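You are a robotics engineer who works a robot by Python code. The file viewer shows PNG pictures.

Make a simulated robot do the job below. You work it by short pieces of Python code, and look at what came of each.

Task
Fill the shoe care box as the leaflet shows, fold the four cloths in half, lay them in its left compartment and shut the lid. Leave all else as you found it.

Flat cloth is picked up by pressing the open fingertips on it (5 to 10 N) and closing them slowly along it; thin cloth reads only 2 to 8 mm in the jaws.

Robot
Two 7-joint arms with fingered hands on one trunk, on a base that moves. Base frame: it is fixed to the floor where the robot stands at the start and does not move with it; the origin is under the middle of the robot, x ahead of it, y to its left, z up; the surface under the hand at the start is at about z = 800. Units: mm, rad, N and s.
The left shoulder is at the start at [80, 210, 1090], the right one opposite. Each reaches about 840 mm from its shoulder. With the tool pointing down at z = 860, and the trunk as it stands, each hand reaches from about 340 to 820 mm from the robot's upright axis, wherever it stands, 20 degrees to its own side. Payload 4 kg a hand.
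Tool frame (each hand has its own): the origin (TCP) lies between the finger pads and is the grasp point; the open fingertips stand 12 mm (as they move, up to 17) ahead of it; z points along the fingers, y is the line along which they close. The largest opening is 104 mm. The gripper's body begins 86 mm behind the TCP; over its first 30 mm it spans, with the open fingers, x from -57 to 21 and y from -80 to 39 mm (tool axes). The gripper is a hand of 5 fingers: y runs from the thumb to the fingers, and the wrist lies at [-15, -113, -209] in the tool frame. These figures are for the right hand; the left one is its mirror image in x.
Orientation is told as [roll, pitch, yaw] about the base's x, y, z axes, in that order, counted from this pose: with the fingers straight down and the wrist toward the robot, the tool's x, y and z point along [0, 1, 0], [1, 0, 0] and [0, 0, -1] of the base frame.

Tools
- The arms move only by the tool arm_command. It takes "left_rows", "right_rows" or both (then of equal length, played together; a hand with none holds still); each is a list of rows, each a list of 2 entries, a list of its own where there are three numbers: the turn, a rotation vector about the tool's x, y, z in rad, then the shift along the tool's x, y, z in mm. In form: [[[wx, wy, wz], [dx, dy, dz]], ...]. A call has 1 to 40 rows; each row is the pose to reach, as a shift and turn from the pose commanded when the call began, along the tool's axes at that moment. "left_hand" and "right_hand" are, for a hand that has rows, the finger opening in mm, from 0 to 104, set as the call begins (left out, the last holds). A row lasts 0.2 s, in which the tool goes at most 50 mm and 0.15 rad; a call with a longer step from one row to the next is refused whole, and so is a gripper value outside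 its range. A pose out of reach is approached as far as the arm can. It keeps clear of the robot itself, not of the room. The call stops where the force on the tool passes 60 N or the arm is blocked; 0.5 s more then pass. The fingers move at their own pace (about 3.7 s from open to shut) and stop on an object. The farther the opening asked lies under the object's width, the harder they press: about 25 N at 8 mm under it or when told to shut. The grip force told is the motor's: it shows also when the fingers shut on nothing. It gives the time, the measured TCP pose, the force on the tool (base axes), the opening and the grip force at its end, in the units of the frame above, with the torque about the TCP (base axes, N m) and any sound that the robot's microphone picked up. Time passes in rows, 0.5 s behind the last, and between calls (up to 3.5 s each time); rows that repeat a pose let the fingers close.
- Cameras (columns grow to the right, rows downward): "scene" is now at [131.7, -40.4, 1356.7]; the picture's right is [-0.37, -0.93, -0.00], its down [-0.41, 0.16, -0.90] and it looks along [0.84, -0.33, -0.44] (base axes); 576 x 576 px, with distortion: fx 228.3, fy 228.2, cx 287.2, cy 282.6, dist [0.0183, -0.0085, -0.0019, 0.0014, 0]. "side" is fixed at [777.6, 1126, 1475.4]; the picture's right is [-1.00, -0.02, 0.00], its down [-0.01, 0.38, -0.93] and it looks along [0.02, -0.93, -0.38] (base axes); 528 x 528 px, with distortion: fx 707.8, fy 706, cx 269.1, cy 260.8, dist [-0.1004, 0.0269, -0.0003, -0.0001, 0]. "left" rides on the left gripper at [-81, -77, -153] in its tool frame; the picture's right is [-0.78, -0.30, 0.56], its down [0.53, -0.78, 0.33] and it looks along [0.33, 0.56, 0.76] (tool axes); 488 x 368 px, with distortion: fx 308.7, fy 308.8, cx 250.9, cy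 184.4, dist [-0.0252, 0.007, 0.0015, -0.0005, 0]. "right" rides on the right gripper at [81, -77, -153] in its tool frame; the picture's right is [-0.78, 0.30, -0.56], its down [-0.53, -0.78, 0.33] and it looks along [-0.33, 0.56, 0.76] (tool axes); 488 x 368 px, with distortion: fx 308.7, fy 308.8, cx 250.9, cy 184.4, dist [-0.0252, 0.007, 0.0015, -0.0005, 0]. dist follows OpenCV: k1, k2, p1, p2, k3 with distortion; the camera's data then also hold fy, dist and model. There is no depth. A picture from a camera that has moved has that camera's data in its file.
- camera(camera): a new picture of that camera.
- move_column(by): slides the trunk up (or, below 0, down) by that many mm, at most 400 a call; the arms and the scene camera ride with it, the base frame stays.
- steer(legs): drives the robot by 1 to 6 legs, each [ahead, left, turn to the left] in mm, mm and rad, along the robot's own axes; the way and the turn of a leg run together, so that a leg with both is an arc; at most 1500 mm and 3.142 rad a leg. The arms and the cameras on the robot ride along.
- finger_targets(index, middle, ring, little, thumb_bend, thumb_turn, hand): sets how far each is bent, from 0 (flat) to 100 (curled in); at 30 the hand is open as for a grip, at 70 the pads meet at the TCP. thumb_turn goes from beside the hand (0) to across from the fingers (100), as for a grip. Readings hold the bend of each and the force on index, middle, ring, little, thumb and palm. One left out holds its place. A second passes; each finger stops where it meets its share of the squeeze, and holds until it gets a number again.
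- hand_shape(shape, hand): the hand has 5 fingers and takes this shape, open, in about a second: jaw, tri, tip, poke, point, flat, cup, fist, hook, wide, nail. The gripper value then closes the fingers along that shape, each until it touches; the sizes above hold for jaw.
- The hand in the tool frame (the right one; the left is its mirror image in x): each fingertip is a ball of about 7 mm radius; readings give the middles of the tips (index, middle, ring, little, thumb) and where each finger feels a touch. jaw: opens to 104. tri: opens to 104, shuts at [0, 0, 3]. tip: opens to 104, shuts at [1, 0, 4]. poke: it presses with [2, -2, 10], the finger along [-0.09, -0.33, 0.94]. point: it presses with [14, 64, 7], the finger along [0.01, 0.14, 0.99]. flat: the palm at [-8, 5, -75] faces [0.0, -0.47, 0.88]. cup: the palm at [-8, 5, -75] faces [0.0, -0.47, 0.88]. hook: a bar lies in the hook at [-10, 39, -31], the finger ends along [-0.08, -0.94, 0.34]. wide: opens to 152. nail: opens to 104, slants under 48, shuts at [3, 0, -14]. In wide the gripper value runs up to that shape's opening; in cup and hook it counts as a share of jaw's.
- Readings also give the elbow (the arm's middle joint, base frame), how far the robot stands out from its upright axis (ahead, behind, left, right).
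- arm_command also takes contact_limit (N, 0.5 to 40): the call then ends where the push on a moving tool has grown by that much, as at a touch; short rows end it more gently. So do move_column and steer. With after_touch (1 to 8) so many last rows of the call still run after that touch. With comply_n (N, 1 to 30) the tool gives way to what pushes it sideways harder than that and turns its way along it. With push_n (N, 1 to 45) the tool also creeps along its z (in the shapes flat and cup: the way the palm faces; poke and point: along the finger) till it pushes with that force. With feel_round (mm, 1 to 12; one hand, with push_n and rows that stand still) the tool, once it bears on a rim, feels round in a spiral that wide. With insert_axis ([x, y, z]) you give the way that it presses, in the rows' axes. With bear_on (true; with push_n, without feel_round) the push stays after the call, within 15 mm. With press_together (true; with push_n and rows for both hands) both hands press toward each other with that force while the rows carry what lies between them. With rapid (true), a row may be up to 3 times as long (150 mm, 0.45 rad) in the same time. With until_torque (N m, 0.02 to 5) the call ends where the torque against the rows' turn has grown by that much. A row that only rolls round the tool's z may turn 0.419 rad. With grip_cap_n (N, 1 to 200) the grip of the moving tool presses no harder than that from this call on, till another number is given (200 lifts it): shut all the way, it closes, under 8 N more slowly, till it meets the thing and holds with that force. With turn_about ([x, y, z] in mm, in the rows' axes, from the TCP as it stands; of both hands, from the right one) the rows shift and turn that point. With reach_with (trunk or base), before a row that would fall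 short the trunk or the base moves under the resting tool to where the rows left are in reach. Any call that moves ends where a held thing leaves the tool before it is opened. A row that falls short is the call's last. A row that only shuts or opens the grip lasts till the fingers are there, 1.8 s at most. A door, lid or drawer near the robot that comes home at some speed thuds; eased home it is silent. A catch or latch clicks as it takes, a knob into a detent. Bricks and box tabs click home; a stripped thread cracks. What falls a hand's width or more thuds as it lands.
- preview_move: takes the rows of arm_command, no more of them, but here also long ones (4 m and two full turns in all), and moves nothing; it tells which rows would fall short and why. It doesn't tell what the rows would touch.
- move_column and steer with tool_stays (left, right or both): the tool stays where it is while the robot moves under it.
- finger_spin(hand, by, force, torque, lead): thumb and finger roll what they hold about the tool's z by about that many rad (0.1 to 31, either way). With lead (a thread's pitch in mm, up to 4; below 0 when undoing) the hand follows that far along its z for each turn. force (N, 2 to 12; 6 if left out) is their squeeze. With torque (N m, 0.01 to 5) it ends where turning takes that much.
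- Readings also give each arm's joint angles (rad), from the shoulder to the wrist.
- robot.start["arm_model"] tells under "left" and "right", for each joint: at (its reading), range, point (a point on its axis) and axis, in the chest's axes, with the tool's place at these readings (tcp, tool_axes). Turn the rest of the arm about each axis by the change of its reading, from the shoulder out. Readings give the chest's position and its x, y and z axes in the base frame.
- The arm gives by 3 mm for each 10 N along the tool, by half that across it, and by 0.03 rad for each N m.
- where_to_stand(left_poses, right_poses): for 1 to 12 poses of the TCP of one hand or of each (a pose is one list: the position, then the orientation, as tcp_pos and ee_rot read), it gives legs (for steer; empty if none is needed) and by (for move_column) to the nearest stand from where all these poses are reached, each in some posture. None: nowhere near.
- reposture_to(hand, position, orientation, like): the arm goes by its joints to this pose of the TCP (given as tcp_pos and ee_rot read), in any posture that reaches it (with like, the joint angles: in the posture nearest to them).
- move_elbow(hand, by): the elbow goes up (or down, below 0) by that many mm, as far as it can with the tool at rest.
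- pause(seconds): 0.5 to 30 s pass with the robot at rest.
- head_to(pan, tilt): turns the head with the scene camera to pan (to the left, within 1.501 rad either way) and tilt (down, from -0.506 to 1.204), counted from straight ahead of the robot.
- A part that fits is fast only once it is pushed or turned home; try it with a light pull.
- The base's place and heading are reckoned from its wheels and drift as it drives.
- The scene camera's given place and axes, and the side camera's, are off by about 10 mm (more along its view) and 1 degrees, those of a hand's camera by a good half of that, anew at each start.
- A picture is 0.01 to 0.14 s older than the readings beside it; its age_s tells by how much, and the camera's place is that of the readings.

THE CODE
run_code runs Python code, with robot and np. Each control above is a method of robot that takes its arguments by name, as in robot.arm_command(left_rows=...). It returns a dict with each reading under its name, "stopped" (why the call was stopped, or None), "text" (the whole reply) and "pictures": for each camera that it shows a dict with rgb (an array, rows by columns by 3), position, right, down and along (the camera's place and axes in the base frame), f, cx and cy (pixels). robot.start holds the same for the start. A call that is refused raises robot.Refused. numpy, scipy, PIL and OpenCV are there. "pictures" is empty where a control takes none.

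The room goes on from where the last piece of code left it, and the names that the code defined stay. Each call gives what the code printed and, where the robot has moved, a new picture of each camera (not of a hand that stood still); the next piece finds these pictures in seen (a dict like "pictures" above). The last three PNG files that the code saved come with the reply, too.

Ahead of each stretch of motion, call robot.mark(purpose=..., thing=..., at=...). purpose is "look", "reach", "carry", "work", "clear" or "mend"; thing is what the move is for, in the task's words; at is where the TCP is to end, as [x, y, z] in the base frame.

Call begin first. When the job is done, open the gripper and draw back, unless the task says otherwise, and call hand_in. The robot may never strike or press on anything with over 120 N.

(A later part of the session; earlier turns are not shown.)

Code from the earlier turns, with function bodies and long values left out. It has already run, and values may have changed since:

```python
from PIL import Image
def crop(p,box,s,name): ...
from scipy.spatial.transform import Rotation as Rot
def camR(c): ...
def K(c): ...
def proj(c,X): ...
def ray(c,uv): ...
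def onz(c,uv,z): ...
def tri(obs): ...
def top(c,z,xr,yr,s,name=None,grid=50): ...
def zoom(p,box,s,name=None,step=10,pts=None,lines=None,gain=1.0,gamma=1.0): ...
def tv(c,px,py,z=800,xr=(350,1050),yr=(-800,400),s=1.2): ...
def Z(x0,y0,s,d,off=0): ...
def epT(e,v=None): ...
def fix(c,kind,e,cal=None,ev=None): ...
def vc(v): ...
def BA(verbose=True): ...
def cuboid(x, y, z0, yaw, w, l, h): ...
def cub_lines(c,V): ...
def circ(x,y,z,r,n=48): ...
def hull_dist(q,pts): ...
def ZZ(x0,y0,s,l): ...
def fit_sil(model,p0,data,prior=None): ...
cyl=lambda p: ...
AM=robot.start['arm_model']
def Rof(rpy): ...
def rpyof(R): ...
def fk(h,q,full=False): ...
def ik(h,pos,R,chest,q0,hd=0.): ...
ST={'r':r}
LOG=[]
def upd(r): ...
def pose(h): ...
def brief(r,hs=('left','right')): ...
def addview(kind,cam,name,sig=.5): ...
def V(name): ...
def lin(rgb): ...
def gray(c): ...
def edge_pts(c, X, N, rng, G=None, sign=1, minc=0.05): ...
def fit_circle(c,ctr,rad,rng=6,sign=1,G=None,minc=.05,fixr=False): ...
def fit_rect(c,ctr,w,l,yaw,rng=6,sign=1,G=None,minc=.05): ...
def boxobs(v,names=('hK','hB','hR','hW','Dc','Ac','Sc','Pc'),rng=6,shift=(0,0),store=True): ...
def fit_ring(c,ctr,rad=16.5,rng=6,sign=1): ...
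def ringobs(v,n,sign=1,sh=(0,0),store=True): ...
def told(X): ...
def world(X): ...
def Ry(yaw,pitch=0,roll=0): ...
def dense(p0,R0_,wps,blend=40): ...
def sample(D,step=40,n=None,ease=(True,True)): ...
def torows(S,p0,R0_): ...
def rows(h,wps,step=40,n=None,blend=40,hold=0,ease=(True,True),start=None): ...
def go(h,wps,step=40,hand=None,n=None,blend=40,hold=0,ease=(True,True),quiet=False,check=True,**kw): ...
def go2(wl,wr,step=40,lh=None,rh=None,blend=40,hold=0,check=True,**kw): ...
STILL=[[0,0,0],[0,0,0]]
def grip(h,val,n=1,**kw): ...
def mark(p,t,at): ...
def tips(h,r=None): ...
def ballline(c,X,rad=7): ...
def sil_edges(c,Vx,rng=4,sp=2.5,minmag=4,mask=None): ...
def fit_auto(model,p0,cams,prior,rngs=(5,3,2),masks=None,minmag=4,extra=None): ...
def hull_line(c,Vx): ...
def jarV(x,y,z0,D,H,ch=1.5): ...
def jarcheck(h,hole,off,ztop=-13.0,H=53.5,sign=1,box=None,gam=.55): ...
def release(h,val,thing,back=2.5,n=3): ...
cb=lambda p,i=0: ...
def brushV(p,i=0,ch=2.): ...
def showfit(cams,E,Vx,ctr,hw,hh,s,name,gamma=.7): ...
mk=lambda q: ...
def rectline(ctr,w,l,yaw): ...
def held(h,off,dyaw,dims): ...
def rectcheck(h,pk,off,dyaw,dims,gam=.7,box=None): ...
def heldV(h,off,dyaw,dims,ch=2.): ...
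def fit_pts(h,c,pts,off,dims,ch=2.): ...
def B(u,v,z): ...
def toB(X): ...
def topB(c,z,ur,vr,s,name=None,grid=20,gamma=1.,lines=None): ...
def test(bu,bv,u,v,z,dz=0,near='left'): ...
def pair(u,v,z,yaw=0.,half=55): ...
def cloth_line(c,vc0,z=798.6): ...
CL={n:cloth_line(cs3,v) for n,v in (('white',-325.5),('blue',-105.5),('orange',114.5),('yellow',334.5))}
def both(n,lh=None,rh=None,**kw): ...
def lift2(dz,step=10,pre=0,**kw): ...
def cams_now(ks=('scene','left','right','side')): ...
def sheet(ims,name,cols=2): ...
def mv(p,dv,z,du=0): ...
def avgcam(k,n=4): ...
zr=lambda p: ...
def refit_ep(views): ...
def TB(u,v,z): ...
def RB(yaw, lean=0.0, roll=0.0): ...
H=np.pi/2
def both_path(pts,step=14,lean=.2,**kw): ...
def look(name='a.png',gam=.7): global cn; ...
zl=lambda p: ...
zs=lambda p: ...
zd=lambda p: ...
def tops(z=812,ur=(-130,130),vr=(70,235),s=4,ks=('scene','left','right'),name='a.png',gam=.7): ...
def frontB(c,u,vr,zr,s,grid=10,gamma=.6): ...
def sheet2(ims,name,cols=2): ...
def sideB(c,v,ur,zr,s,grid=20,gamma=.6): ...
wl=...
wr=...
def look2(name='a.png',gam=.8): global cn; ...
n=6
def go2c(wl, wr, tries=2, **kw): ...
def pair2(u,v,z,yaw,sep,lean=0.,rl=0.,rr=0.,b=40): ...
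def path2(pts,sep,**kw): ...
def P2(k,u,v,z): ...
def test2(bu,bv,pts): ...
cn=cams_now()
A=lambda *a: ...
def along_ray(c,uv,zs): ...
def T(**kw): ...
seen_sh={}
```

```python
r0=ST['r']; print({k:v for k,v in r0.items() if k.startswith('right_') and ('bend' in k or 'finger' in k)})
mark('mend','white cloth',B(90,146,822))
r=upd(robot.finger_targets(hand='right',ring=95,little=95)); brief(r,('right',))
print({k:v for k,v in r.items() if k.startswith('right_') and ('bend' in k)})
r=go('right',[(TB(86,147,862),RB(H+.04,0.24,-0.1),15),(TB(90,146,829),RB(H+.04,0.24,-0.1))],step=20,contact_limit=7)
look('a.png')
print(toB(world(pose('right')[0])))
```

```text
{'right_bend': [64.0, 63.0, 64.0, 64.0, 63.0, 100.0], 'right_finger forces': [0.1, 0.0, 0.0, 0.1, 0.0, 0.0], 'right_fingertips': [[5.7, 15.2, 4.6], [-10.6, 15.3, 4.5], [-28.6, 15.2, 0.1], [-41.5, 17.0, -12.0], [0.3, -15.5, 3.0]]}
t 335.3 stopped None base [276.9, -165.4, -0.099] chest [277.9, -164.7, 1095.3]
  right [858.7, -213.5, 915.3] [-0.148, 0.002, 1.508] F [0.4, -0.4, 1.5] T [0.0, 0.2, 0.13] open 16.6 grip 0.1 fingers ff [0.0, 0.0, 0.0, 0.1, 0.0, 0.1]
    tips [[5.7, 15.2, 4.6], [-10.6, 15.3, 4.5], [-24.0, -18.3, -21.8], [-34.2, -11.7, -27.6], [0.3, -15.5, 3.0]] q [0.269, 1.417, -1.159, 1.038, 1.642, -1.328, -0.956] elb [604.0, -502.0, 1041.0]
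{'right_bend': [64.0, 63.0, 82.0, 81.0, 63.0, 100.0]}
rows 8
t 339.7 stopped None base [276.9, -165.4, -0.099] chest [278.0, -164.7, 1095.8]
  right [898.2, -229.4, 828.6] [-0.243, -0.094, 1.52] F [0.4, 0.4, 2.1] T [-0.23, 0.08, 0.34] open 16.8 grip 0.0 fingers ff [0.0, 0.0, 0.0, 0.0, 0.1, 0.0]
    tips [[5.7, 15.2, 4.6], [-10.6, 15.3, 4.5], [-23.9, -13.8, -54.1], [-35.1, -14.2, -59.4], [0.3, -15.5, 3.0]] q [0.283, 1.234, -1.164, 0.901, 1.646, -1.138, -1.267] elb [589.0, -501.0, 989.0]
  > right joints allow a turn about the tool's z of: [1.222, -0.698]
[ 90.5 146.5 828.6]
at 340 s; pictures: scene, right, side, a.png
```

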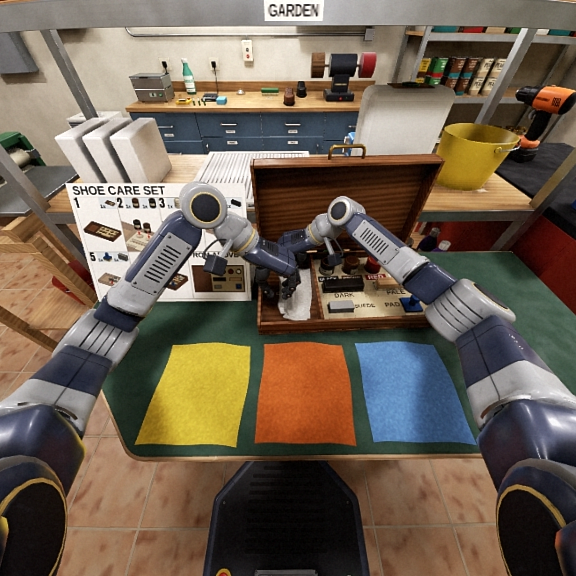

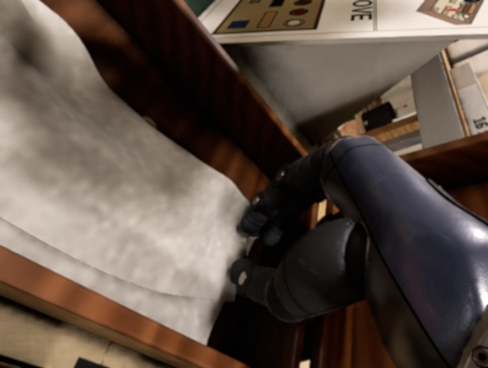

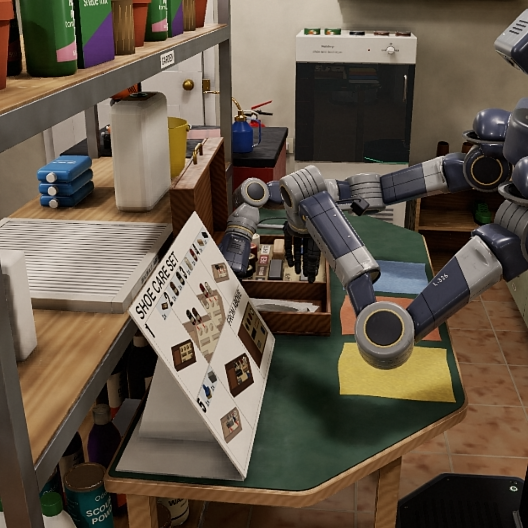

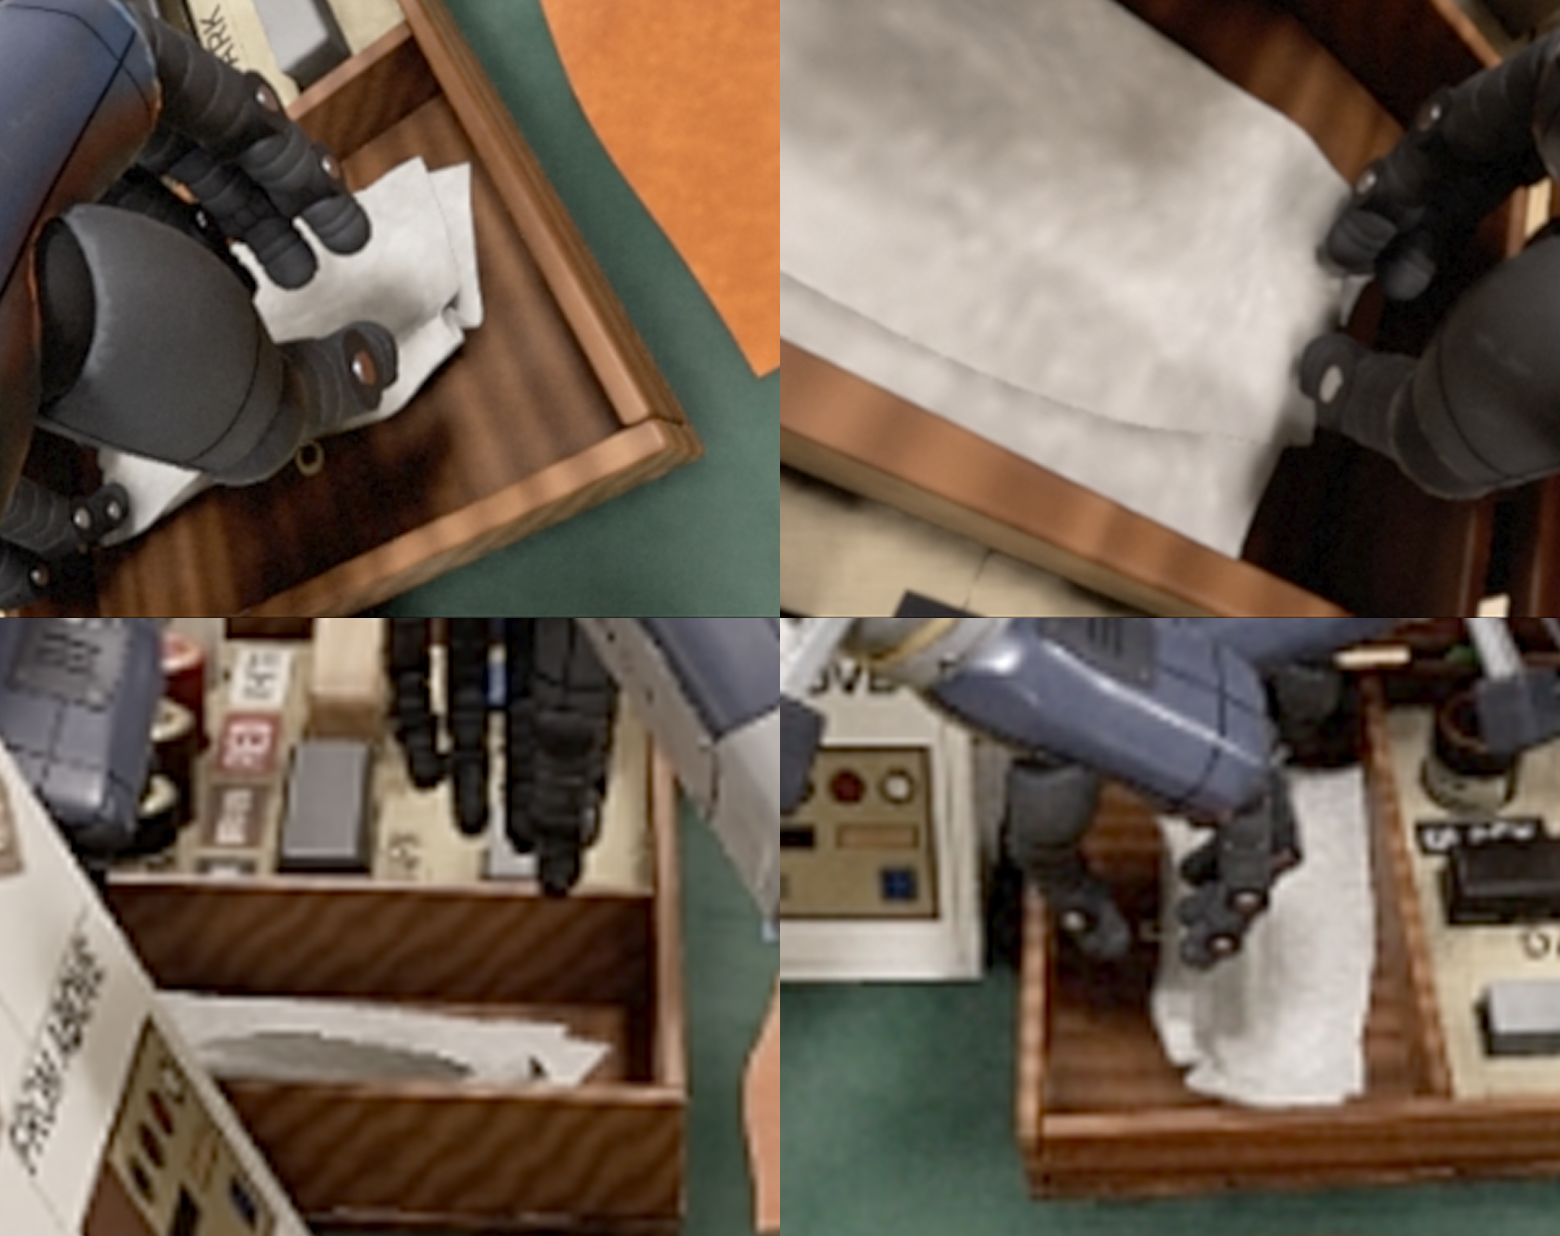

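```python
cnA=cn
r=upd(robot.arm_command(right_rows=[STILL]*3,push_n=7)); brief(r,('right',))
print(toB(world(pose('right')[0])))
cnB=cams_now()
r=upd(robot.finger_targets(hand='right',thumb_bend=49)); brief(r,('right',))
cn=cams_now()
ims=[topB(c['right'],813,(20,130),(70,200),5,gamma=.8) for c in (cnA,cnB,cn)]
im=Image.new('RGB',(ims[0].width*3,ims[0].height))
for i,x in enumerate(ims): im.paste(x,(i*x.width,0))
im.save('b.png')
```

```text
t 340.5 stopped None base [276.9, -165.4, -0.099] chest [277.9, -164.7, 1095.8]
  right [898.6, -229.6, 825.1] [-0.243, -0.094, 1.52] F [0.5, -1.3, 2.6] T [-0.1, 0.13, 0.32] open 16.8 grip 0.0 fingers ff [0.0, 0.0, 0.0, 0.0, 0.0, 0.1]
    tips [[5.7, 15.2, 4.6], [-10.6, 15.3, 4.5], [-23.9, -13.8, -54.1], [-35.1, -14.2, -59.4], [0.3, -15.5, 3.0]] q [0.281, 1.229, -1.162, 0.895, 1.644, -1.133, -1.274] elb [589.0, -500.0, 988.0]
  > right joints allow a turn about the tool's z of: [1.222, -0.698]
[ 90.9 146.3 825.1]
t 341.4 stopped None base [276.9, -165.4, -0.099] chest [277.9, -164.7, 1095.8]
  right [898.5, -229.6, 825.2] [-0.243, -0.094, 1.52] F [0.5, -1.2, 2.4] T [-0.09, 0.13, 0.31] open 35.6 grip 0.0 fingers ff [0.1, 0.1, 0.0, 0.1, 0.0, 0.0]
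    tips [[5.7, 15.2, 4.6], [-10.6, 15.3, 4.5], [-23.9, -13.8, -54.1], [-35.1, -14.2, -59.4], [-2.6, -34.8, 2.8]] q [0.281, 1.229, -1.162, 0.895, 1.644, -1.133, -1.274] elb [589.0, -500.0, 988.0]
at 341 s; pictures: scene, right, side, b.png
```

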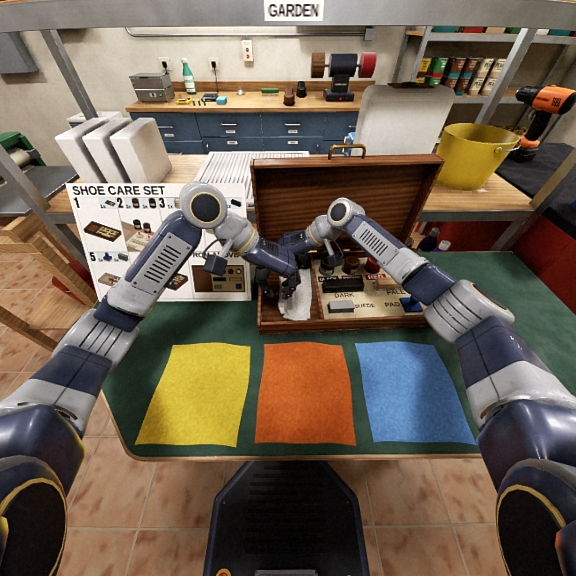

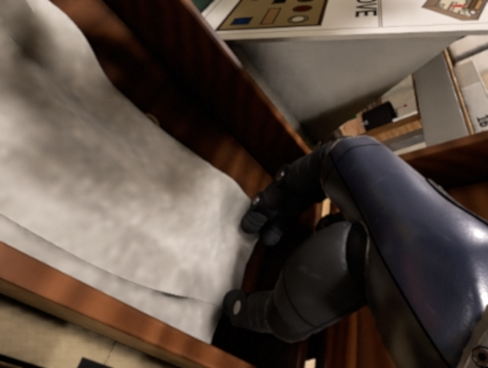

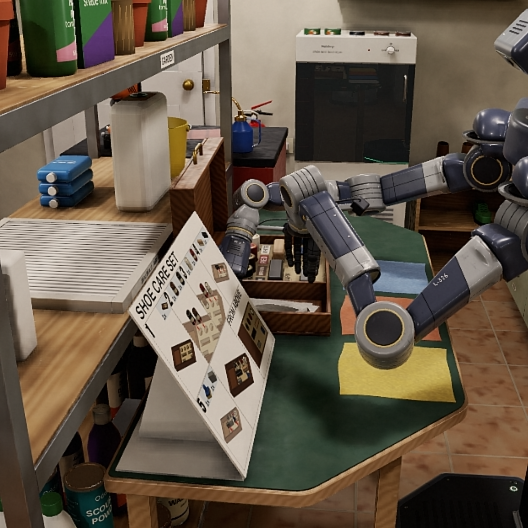

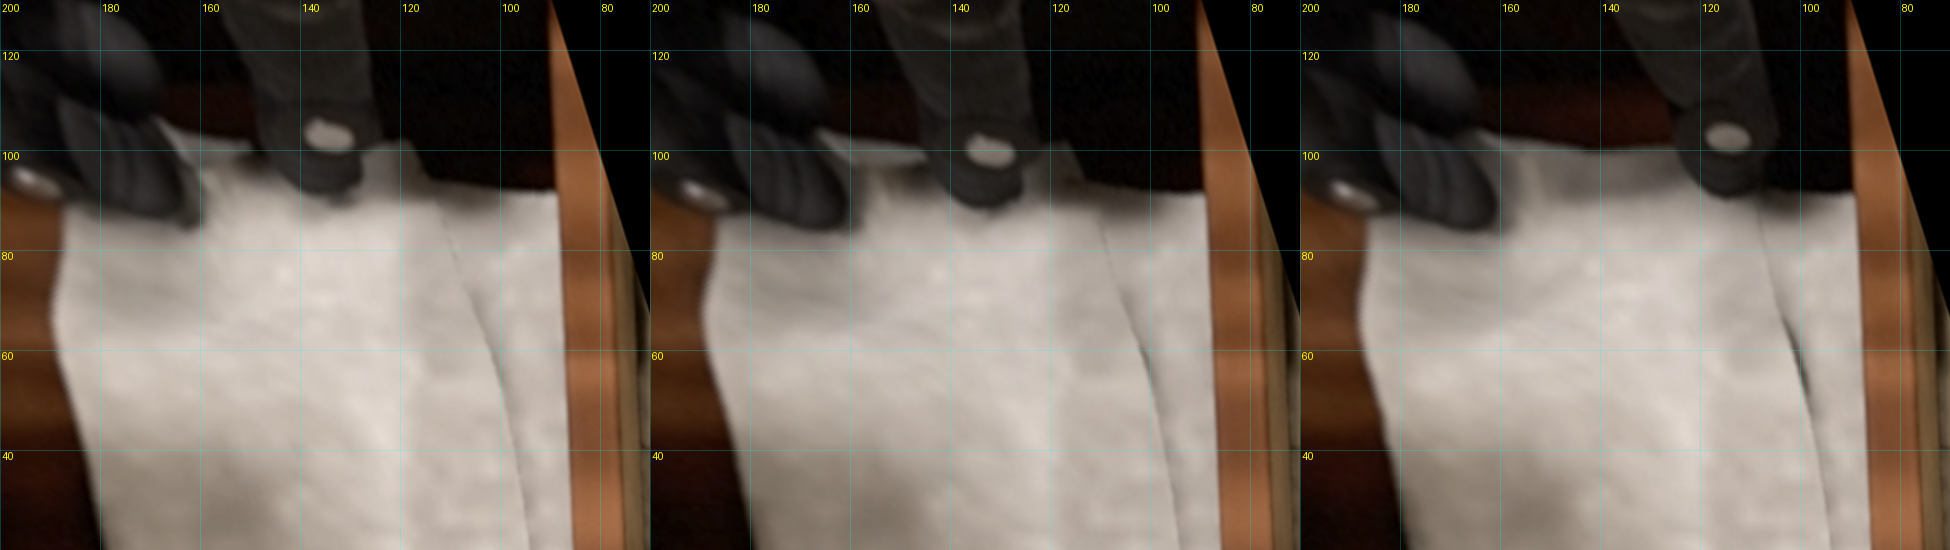

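```python
r=ST['r']; chest=np.array(r['chest position']); hd=r['robot x, y, heading'][2]
def elbow(h,q):
    pos,Rt,pts,axs=fk(h,q,True); Rc=Rot.from_rotvec([0,0,hd]).as_matrix()
    return chest+Rc@pts[3]
print(elbow('left',np.array(r['left_joint angles'])),r['left_elbow'])
def grips(name,z,sep=141,un=-325):
    vc,y=CL[name]; f=lambda u: vc+np.tan(y)*(u+247)
    return (TB(un,f(un),z),RB(-H+y)),(TB(un+sep,f(un+sep),z),RB(H+y))
for name in ('orange','blue','yellow'):
    gl,gr=grips(name,813)
    for h,g in (('left',gl),('right',gr)):
        q,e=ik(h,g[0],g[1],chest,np.array(r[h+'_joint angles']),hd)
        print(name,h,np.round(q,2),round(e,1),np.round(toB(world(elbow(h,q)))))
print(AM['left']['range'])
gl,gr=grips('orange',814); ul,ur=grips('orange',880)
wl=[(TB(-200,150,915),RB(-H)),ul,gl]; wr=[(TB(80,146,915),RB(H,.2),25),(TB(-120,120,910),RB(H)),ur,gr]
n=max(len(rows('left',wl,40)),len(rows('right',wr,40)))
print(robot.preview_move(left_rows=rows('left',wl,n=n),right_rows=rows('right',wr,n=n))['text'])
```

```text
[621.9 126.2 947.5] [618.0, 128.0, 947.0]
Traceback (most recent call last):
  File "code155", line 10, in <module>
    gl,gr=grips(name,813)
          ~~~~~^^^^^^^^^^
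  File "code155", line 7, in grips
    vc,y=CL[name]; f=lambda u: vc+np.tan(y)*(u+247)
    ^^^^
ValueError: too many values to unpack (expected 2)
at 341 s; pictures: none, as the robot has not moved
```

```python
def grips(name,z,sep=141,un=-325):
    vc,y=CL[name][:2]; f=lambda u: vc+np.tan(y)*(u+247)
    return (TB(un,f(un),z),RB(-H+y)),(TB(un+sep,f(un+sep),z),RB(H+y))
for name in ('orange','blue','yellow'):
    gl,gr=grips(name,813)
    for h,g in (('left',gl),('right',gr)):
        q,e=ik(h,g[0],g[1],chest,np.array(r[h+'_joint angles']),hd)
        print(name,h,np.round(q,2),round(e,1),np.round(toB(world(elbow(h,q)))))
print(AM['left']['range'])
gl,gr=grips('orange',814); ul,ur=grips('orange',880)
wl=[(TB(-200,150,915),RB(-H)),ul,gl]; wr=[(TB(80,146,915),RB(H,.2),25),(TB(-120,120,910),RB(H)),ur,gr]
n=max(len(rows('left',wl,40)),len(rows('right',wr,40)))
print(robot.preview_move(left_rows=rows('left',wl,n=n),right_rows=rows('right',wr,n=n))['text'])
for name in ('orange','blue','yellow'):
    print(name,cloth_line(cn['scene'],CL[name][0]))
for L in LOG:
    if L.get('left_tcp_pos') and L['left_tcp_pos'][2]<816 and L['clock']>150: print(L['clock'],L['robot x, y, heading'],L['left_tcp_pos'],L['left_elbow'],L['left_joint angles'],L['right_elbow'],L['left_opening'])
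```

```text
orange left [ 0.5  0.9 -1.7  2.3  0.9 -1.2  0.1] 0.0 [-255.  506.  915.]
orange right [ 0.9  1.1 -1.6  2.   1.4 -1.2 -0.5] 0.0 [-305. -269.  959.]
blue left [-0.4  1.  -1.2  1.6  0.9 -1.2  0.2] 0.0 [-216.  282.  932.]
blue right [ 1.5  1.2 -1.6  1.8  1.9 -1.4 -1.2] 0.0 [-454. -336. 1001.]
yellow left [ 1.7  1.5 -2.   2.4  1.8 -1.  -1.1] 0.0 [-502.  666. 1086.]
yellow right [ 0.   1.1 -1.3  1.6  1.1 -1.1 -0.1] 0.0 [-197.  -77.  951.]
[[-1.8675, 1.8675], [-1.15192, 2.16421], [-2.56563, 2.56563], [0.03491, 2.56563], [-2.86234, 2.86234], [-2.00713, 2.00713], [-3.00197, 3.00197]]
every row is in reach
left fingertips at the last pose, as now bent (base frame): [[474.0, -237.0, 809.0], [491.0, -240.0, 809.0], [507.0, -243.0, 813.0], [521.0, -246.0, 825.0], [484.0, -207.0, 810.0]]
right fingertips at the last pose, as now bent (base frame): [[618.0, -228.0, 809.0], [635.0, -230.0, 809.0], [644.0, -261.0, 867.0], [655.0, -263.0, 872.0], [620.0, -279.0, 810.0]]
orange (np.float64(113.88142205994977), np.float64(-0.05587188682550544), np.float64(190.6485777957513), np.float64(1.010893843879412))
blue (np.float64(-106.5087827491458), np.float64(-0.05415109696788287), np.float64(190.69188562043655), np.float64(0.9063531604400984))
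yellow (np.float64(334.0864821770114), np.float64(-0.05933838178193185), np.float64(190.4997656568561), np.float64(1.0462097049186219))
151.0 [239.2, -419.8, -0.075] [468.9, -695.3, 811.3] [603.0, -302.0, 986.0] [-0.304, 1.21, -1.447, 1.504, 1.129, -1.014, 0.11] [290.0, -870.0, 908.0] 61.2
233.6 [239.7, -451.8, -0.089] [502.5, -667.3, 813.7] [608.0, -271.0, 965.0] [-0.065, 1.133, -1.443, 1.703, 1.058, -1.103, 0.152] [357.0, -918.0, 937.0] 56.8
234.9 [239.7, -451.7, -0.089] [502.3, -667.7, 811.3] [606.0, -270.0, 962.0] [-0.061, 1.121, -1.447, 1.702, 1.047, -1.093, 0.148] [357.0, -917.0, 936.0] 57.6
241.7 [239.7, -451.8, -0.089] [502.1, -669.4, 809.8] [605.0, -267.0, 958.0] [-0.051, 1.108, -1.452, 1.709, 1.033, -1.072, 0.141] [355.0, -916.0, 934.0] 97.2
250.5 [239.7, -451.8, -0.089] [477.3, -692.6, 813.4] [604.0, -305.0, 967.0] [-0.188, 1.14, -1.429, 1.662, 1.002, -1.114, 0.237] [352.0, -916.0, 933.0] 52.4
251.8 [239.7, -451.7, -0.089] [477.2, -693.1, 811.4] [603.0, -303.0, 964.0] [-0.182, 1.129, -1.433, 1.66, 0.995, -1.1, 0.23] [351.0, -915.0, 931.0] 52.0
254.5 [239.7, -451.7, -0.089] [476.0, -716.6, 811.3] [599.0, -323.0, 966.0] [-0.257, 1.138, -1.408, 1.581, 0.986, -1.079, 0.229] [344.0, -917.0, 932.0] 97.8
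257.3 [239.7, -451.7, -0.089] [458.8, -696.5, 814.3] [597.0, -317.0, 960.0] [-0.237, 1.114, -1.424, 1.702, 0.885, -1.164, 0.398] [346.0, -918.0, 934.0] 52.2
258.2 [239.7, -451.7, -0.089] [458.6, -696.7, 811.8] [597.0, -316.0, 958.0] [-0.236, 1.107, -1.428, 1.698, 0.876, -1.154, 0.396] [344.0, -917.0, 933.0] 52.2
259.7 [239.7, -451.8, -0.089] [458.6, -696.8, 811.8] [597.0, -317.0, 958.0] [-0.236, 1.107, -1.428, 1.696, 0.88, -1.155, 0.394] [344.0, -917.0, 932.0] 66.2
261.4 [239.7, -451.8, -0.089] [458.9, -705.4, 809.9] [595.0, -321.0, 957.0] [-0.255, 1.103, -1.422, 1.67, 0.871, -1.136, 0.391] [344.0, -918.0, 933.0] 97.6
265.1 [239.7, -451.8, -0.089] [460.6, -713.8, 813.7] [587.0, -342.0, 954.0] [-0.34, 1.094, -1.395, 1.674, 0.695, -1.271, 0.703] [377.0, -915.0, 941.0] 48.2
265.9 [239.7, -451.7, -0.089] [460.4, -714.0, 811.7] [586.0, -341.0, 953.0] [-0.339, 1.086, -1.398, 1.67, 0.686, -1.262, 0.702] [376.0, -914.0, 939.0] 48.4
268.9 [239.7, -451.7, -0.089] [461.6, -715.4, 811.8] [585.0, -341.0, 951.0] [-0.337, 1.082, -1.396, 1.672, 0.675, -1.258, 0.705] [377.0, -914.0, 939.0] 6.8
270.2 [239.7, -451.8, -0.089] [461.7, -714.8, 811.5] [585.0, -341.0, 952.0] [-0.337, 1.084, -1.396, 1.674, 0.677, -1.264, 0.705] [377.0, -914.0, 940.0] 3.2
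at 341 s; pictures: scene, side
```

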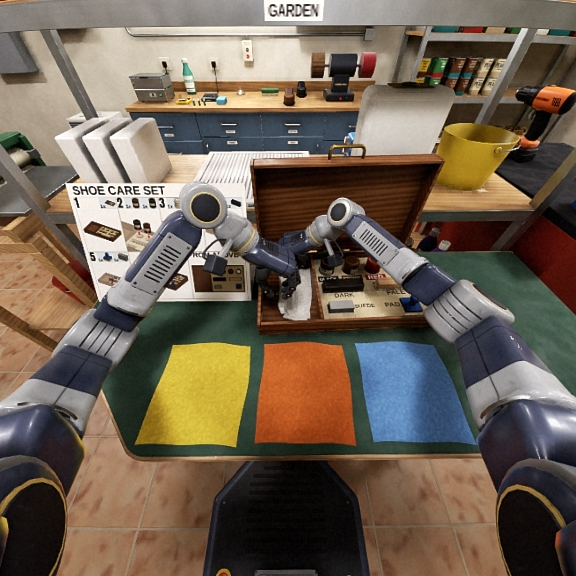

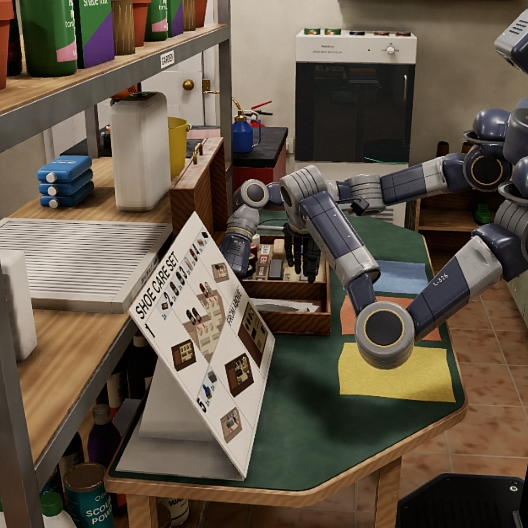

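```python
mark('clear','white cloth',B(40,145,905))
r=go2([(TB(-150,160,915),RB(-H))],[(TB(86,146,850),RB(H+.04,.24,-.08),15),(TB(30,140,905),RB(H,.1))],step=22)
look('a.png'); tops(z=813,name='b.png')
```

```text
rows 7
t 342.3 stopped stopped in row 3 (right hand): the held thing left the tool; the commanded pose is now the measured one base [276.9, -165.4, -0.099] chest [277.5, -164.6, 1095.8]
  left [706.9, -191.9, 915.4] [0.005, 0.002, -1.637] F [0.4, -1.5, 1.2] T [0.41, -0.1, -0.1] open 13.8 grip 0.1 jaw ff [0.0, 0.1, 0.0, 0.0, 0.0, 0.0]
    tips [[-6.5, 14.9, 3.5], [11.5, 14.8, 4.2], [28.4, 15.8, 0.1], [41.7, 17.1, -12.2], [0.4, -15.8, 2.7]] q [0.396, 1.07, -0.904, 1.676, 1.377, -1.646, -0.499] elb [614.0, 130.0, 941.0]
  right [888.7, -228.8, 851.9] [-0.234, -0.068, 1.518] F [-1.5, -0.5, 0.8] T [0.16, -0.14, -0.03] open 35.6 grip 0.0 fingers ff [0.0, 0.0, 0.1, 0.0, 0.0, 0.1]
    tips [[5.7, 15.2, 4.6], [-10.6, 15.3, 4.5], [-23.9, -13.8, -54.1], [-35.1, -14.2, -59.4], [-2.6, -34.8, 2.8]] q [0.297, 1.272, -1.162, 0.965, 1.623, -1.18, -1.182] elb [591.0, -506.0, 1000.0]
  > left joints allow a turn about the tool's z of: [2.443, -3.316]
  > right joints allow a turn about the tool's z of: [1.396, -0.873]
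  > stopped in row 3 (right hand): the held thing left the tool; the commanded pose is now the measured one
at 342 s; pictures: scene, right, left, side, a.png, b.png
```

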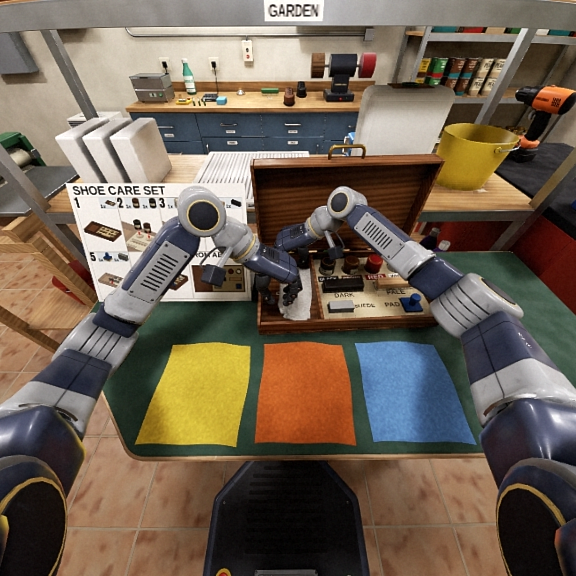

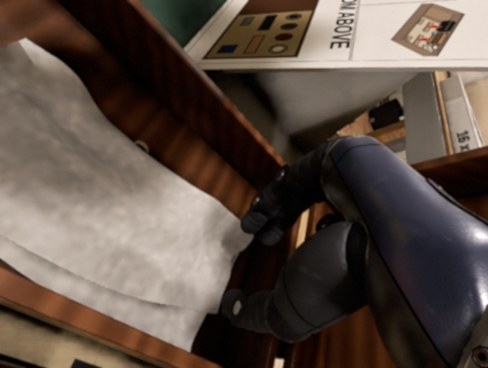

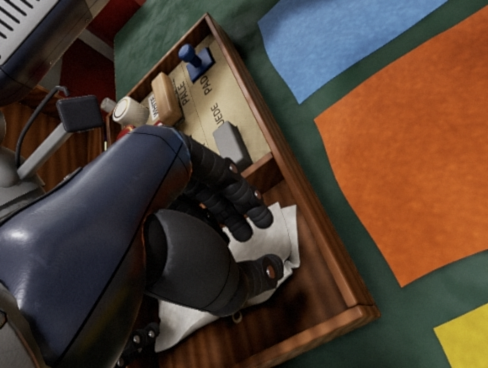

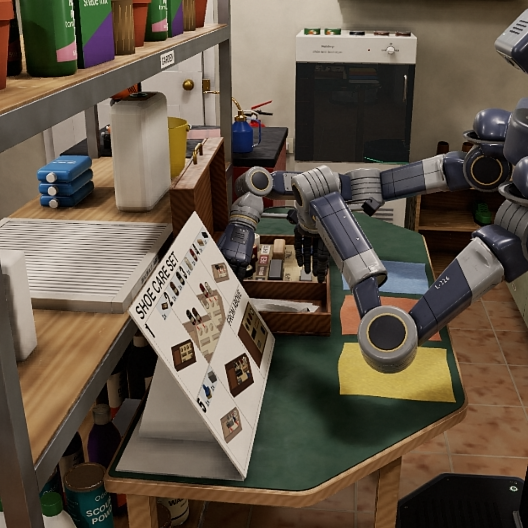

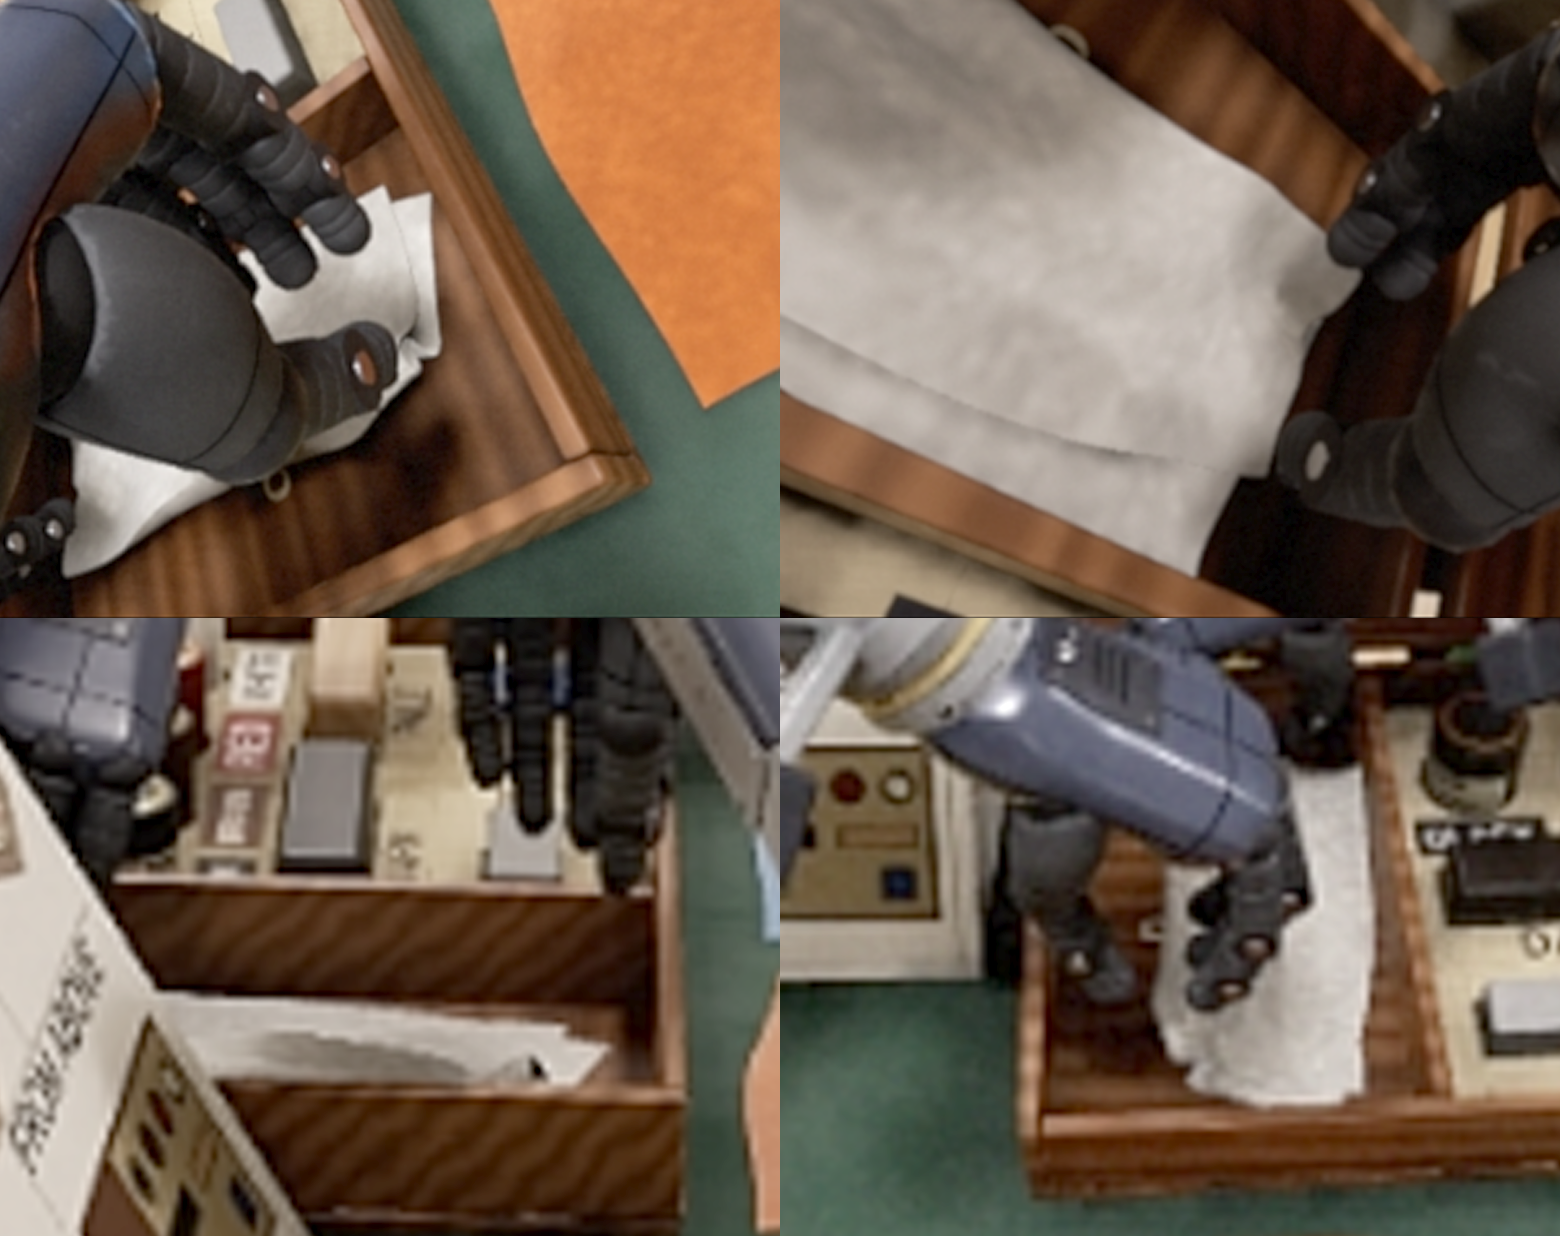

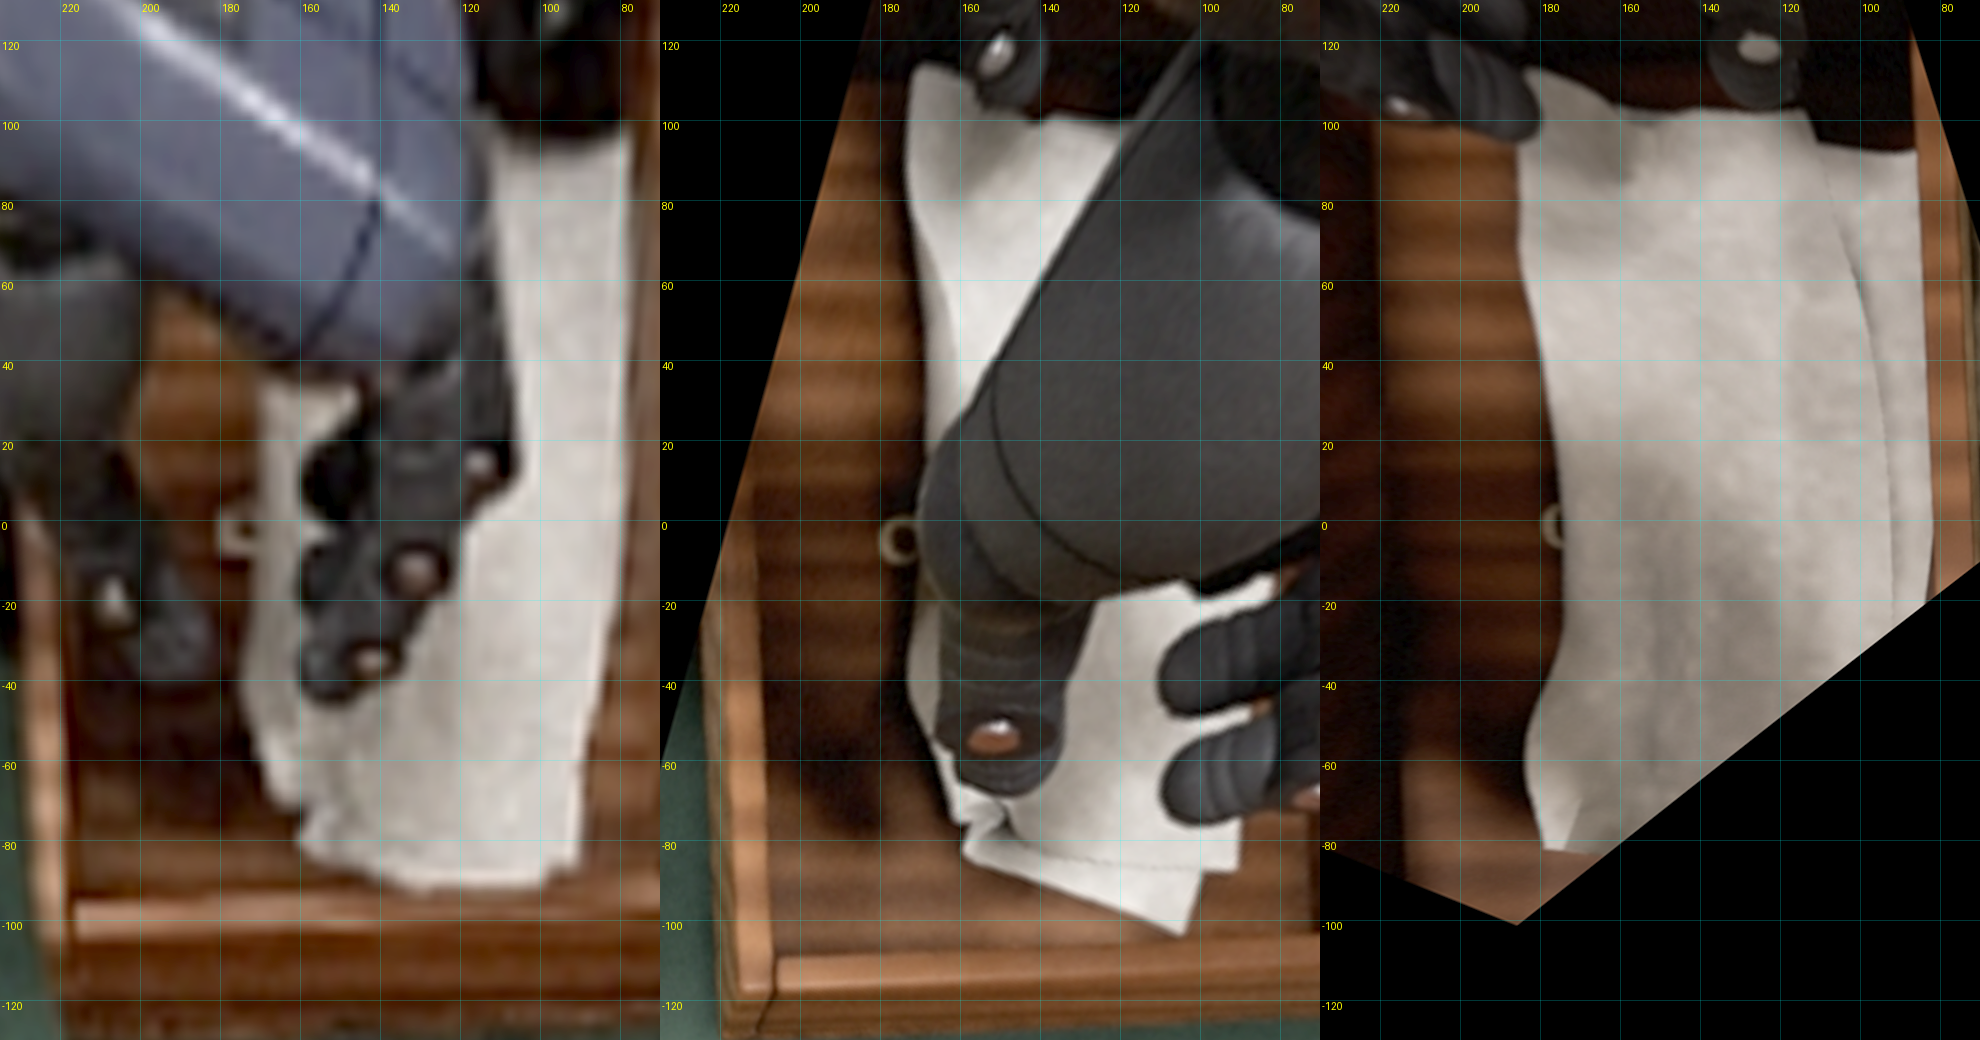

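```python
CL['orange']=(113.0,-0.055)
ul,ur=grips('orange',850)
mark('reach','orange cloth',B(-325,117,813))
r=go2([(TB(-280,125,912),RB(-H-.03),50),ul],[(TB(45,140,900),RB(H,.12),25),(TB(-165,112,905),RB(H-.04),30),ur],step=42,lh=50,rh=50)
cn=cams_now()
ims=[topB(cn[k],798.6,(-370,-125),(0,230),2.8,gamma=.9) for k in ('scene','left','right')]
im=Image.new('RGB',(ims[0].width*3,ims[0].height))
for i,x in enumerate(ims): im.paste(x,(i*x.width,0))
im.save('b.png')
for h in ('left','right'): print(h,toB(world(pose(h)[0])))
```

```text
rows 10
t 345.6 stopped None base [276.9, -165.4, -0.099] chest [276.5, -165.0, 1095.5]
  left [482.2, -224.0, 850.1] [-0.002, -0.005, -1.709] F [-0.5, 0.1, 0.2] T [0.05, -0.16, 0.06] open 48.2 grip 0.1 jaw ff [0.0, 0.1, 0.0, 0.1, 0.1, 0.0]
    tips [[-5.5, 32.3, 3.2], [11.1, 32.3, 4.3], [28.3, 32.2, 0.2], [42.6, 34.8, -11.1], [-0.4, -32.4, 1.9]] q [0.4, 0.714, -1.351, 2.307, 0.962, -1.581, -0.024] elb [551.0, 115.0, 866.0]
  right [622.0, -244.3, 849.7] [0.002, -0.002, 1.429] F [-0.3, -0.5, 2.5] T [-0.13, -0.03, 0.12] open 48.8 grip 0.1 jaw ff [0.0, 0.0, 0.0, 0.0, 0.0, 0.0]
    tips [[5.7, 31.2, 3.8], [-9.7, 32.0, 3.9], [-27.3, 32.1, 0.0], [-43.0, 33.0, -12.0], [0.9, -33.1, 2.8]] q [0.827, 1.094, -1.408, 2.011, 1.457, -1.312, -0.433] elb [480.0, -603.0, 955.0]
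  > left joints allow a turn about the tool's z of: [3.665, -0.873]
  > right joints allow a turn about the tool's z of: [1.571, -2.967]
left [-324.5  117.   850.1]
right [-183.4  108.5  849.7]
at 346 s; pictures: scene, right, left, side, b.png
```

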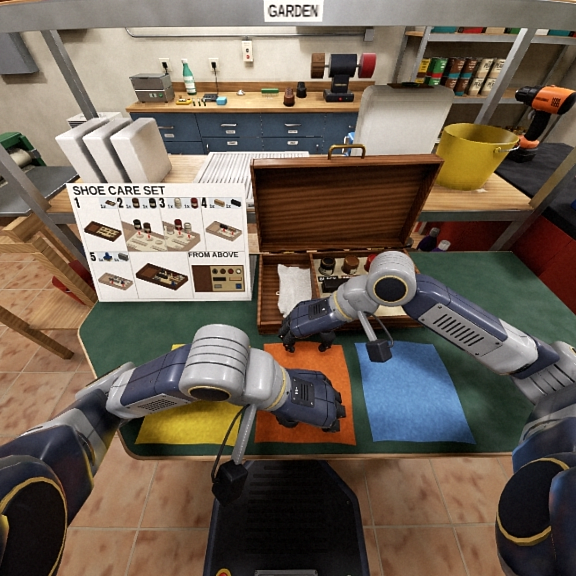

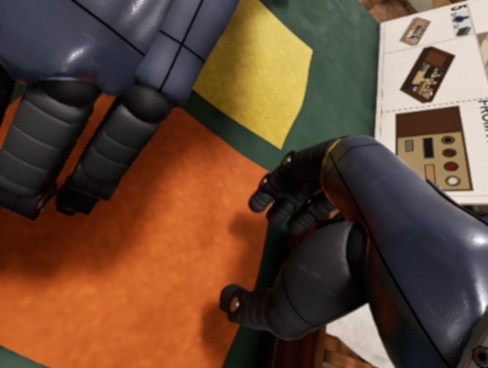

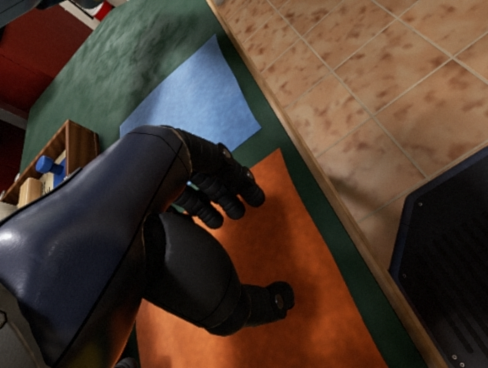

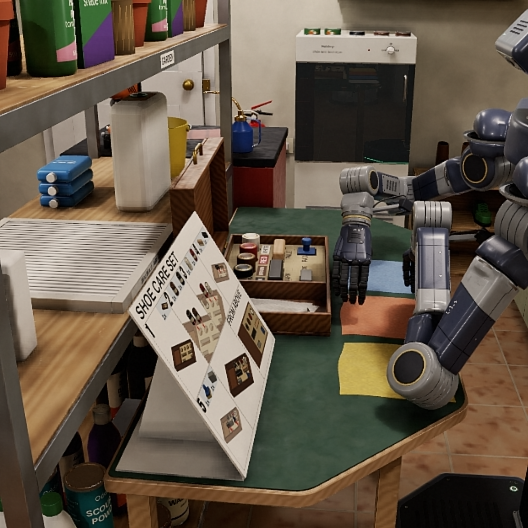

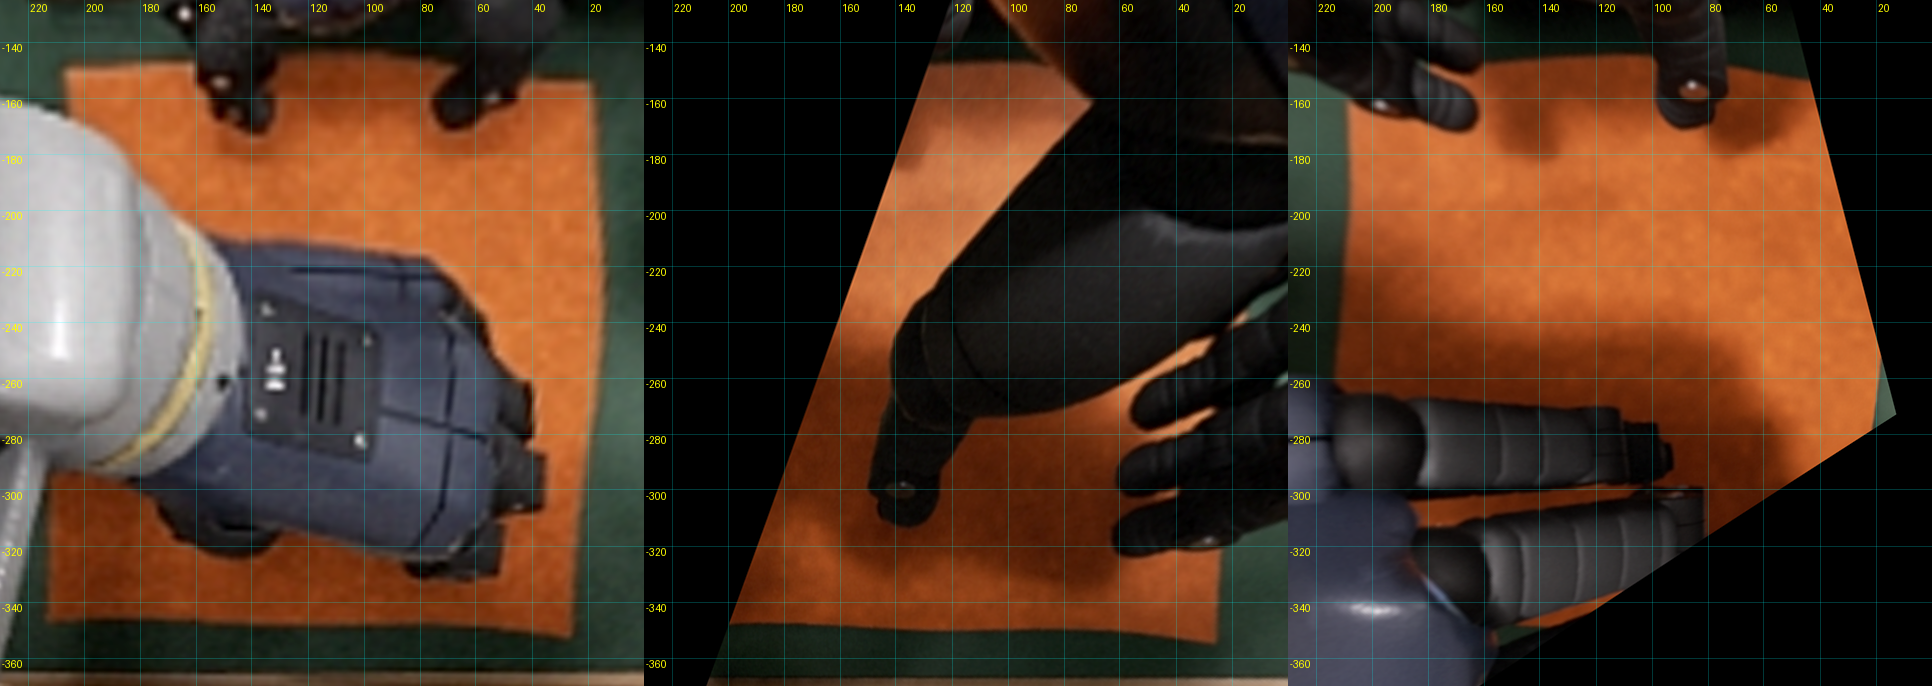

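```python
r=upd(robot.move_elbow(hand='left',by=100)); brief(r,('left',))
```

```text
t 346.7 stopped None base [276.9, -165.4, -0.097] chest [276.8, -165.0, 1095.5]
  left [482.6, -224.1, 849.7] [0.0, -0.002, -1.707] F [-1.6, -1.1, -0.6] T [0.14, -0.33, 0.1] open 48.2 grip 0.0 jaw ff [0.0, 0.0, 0.0, 0.0, 0.0, 0.1]
    tips [[-5.5, 32.3, 3.2], [11.1, 32.3, 4.3], [28.3, 32.2, 0.2], [42.6, 34.8, -11.1], [-0.4, -32.4, 1.9]] q [0.452, 1.115, -1.566, 2.306, 1.105, -1.237, 0.187] elb [618.0, 151.0, 963.0]
at 347 s; pictures: scene, side
```

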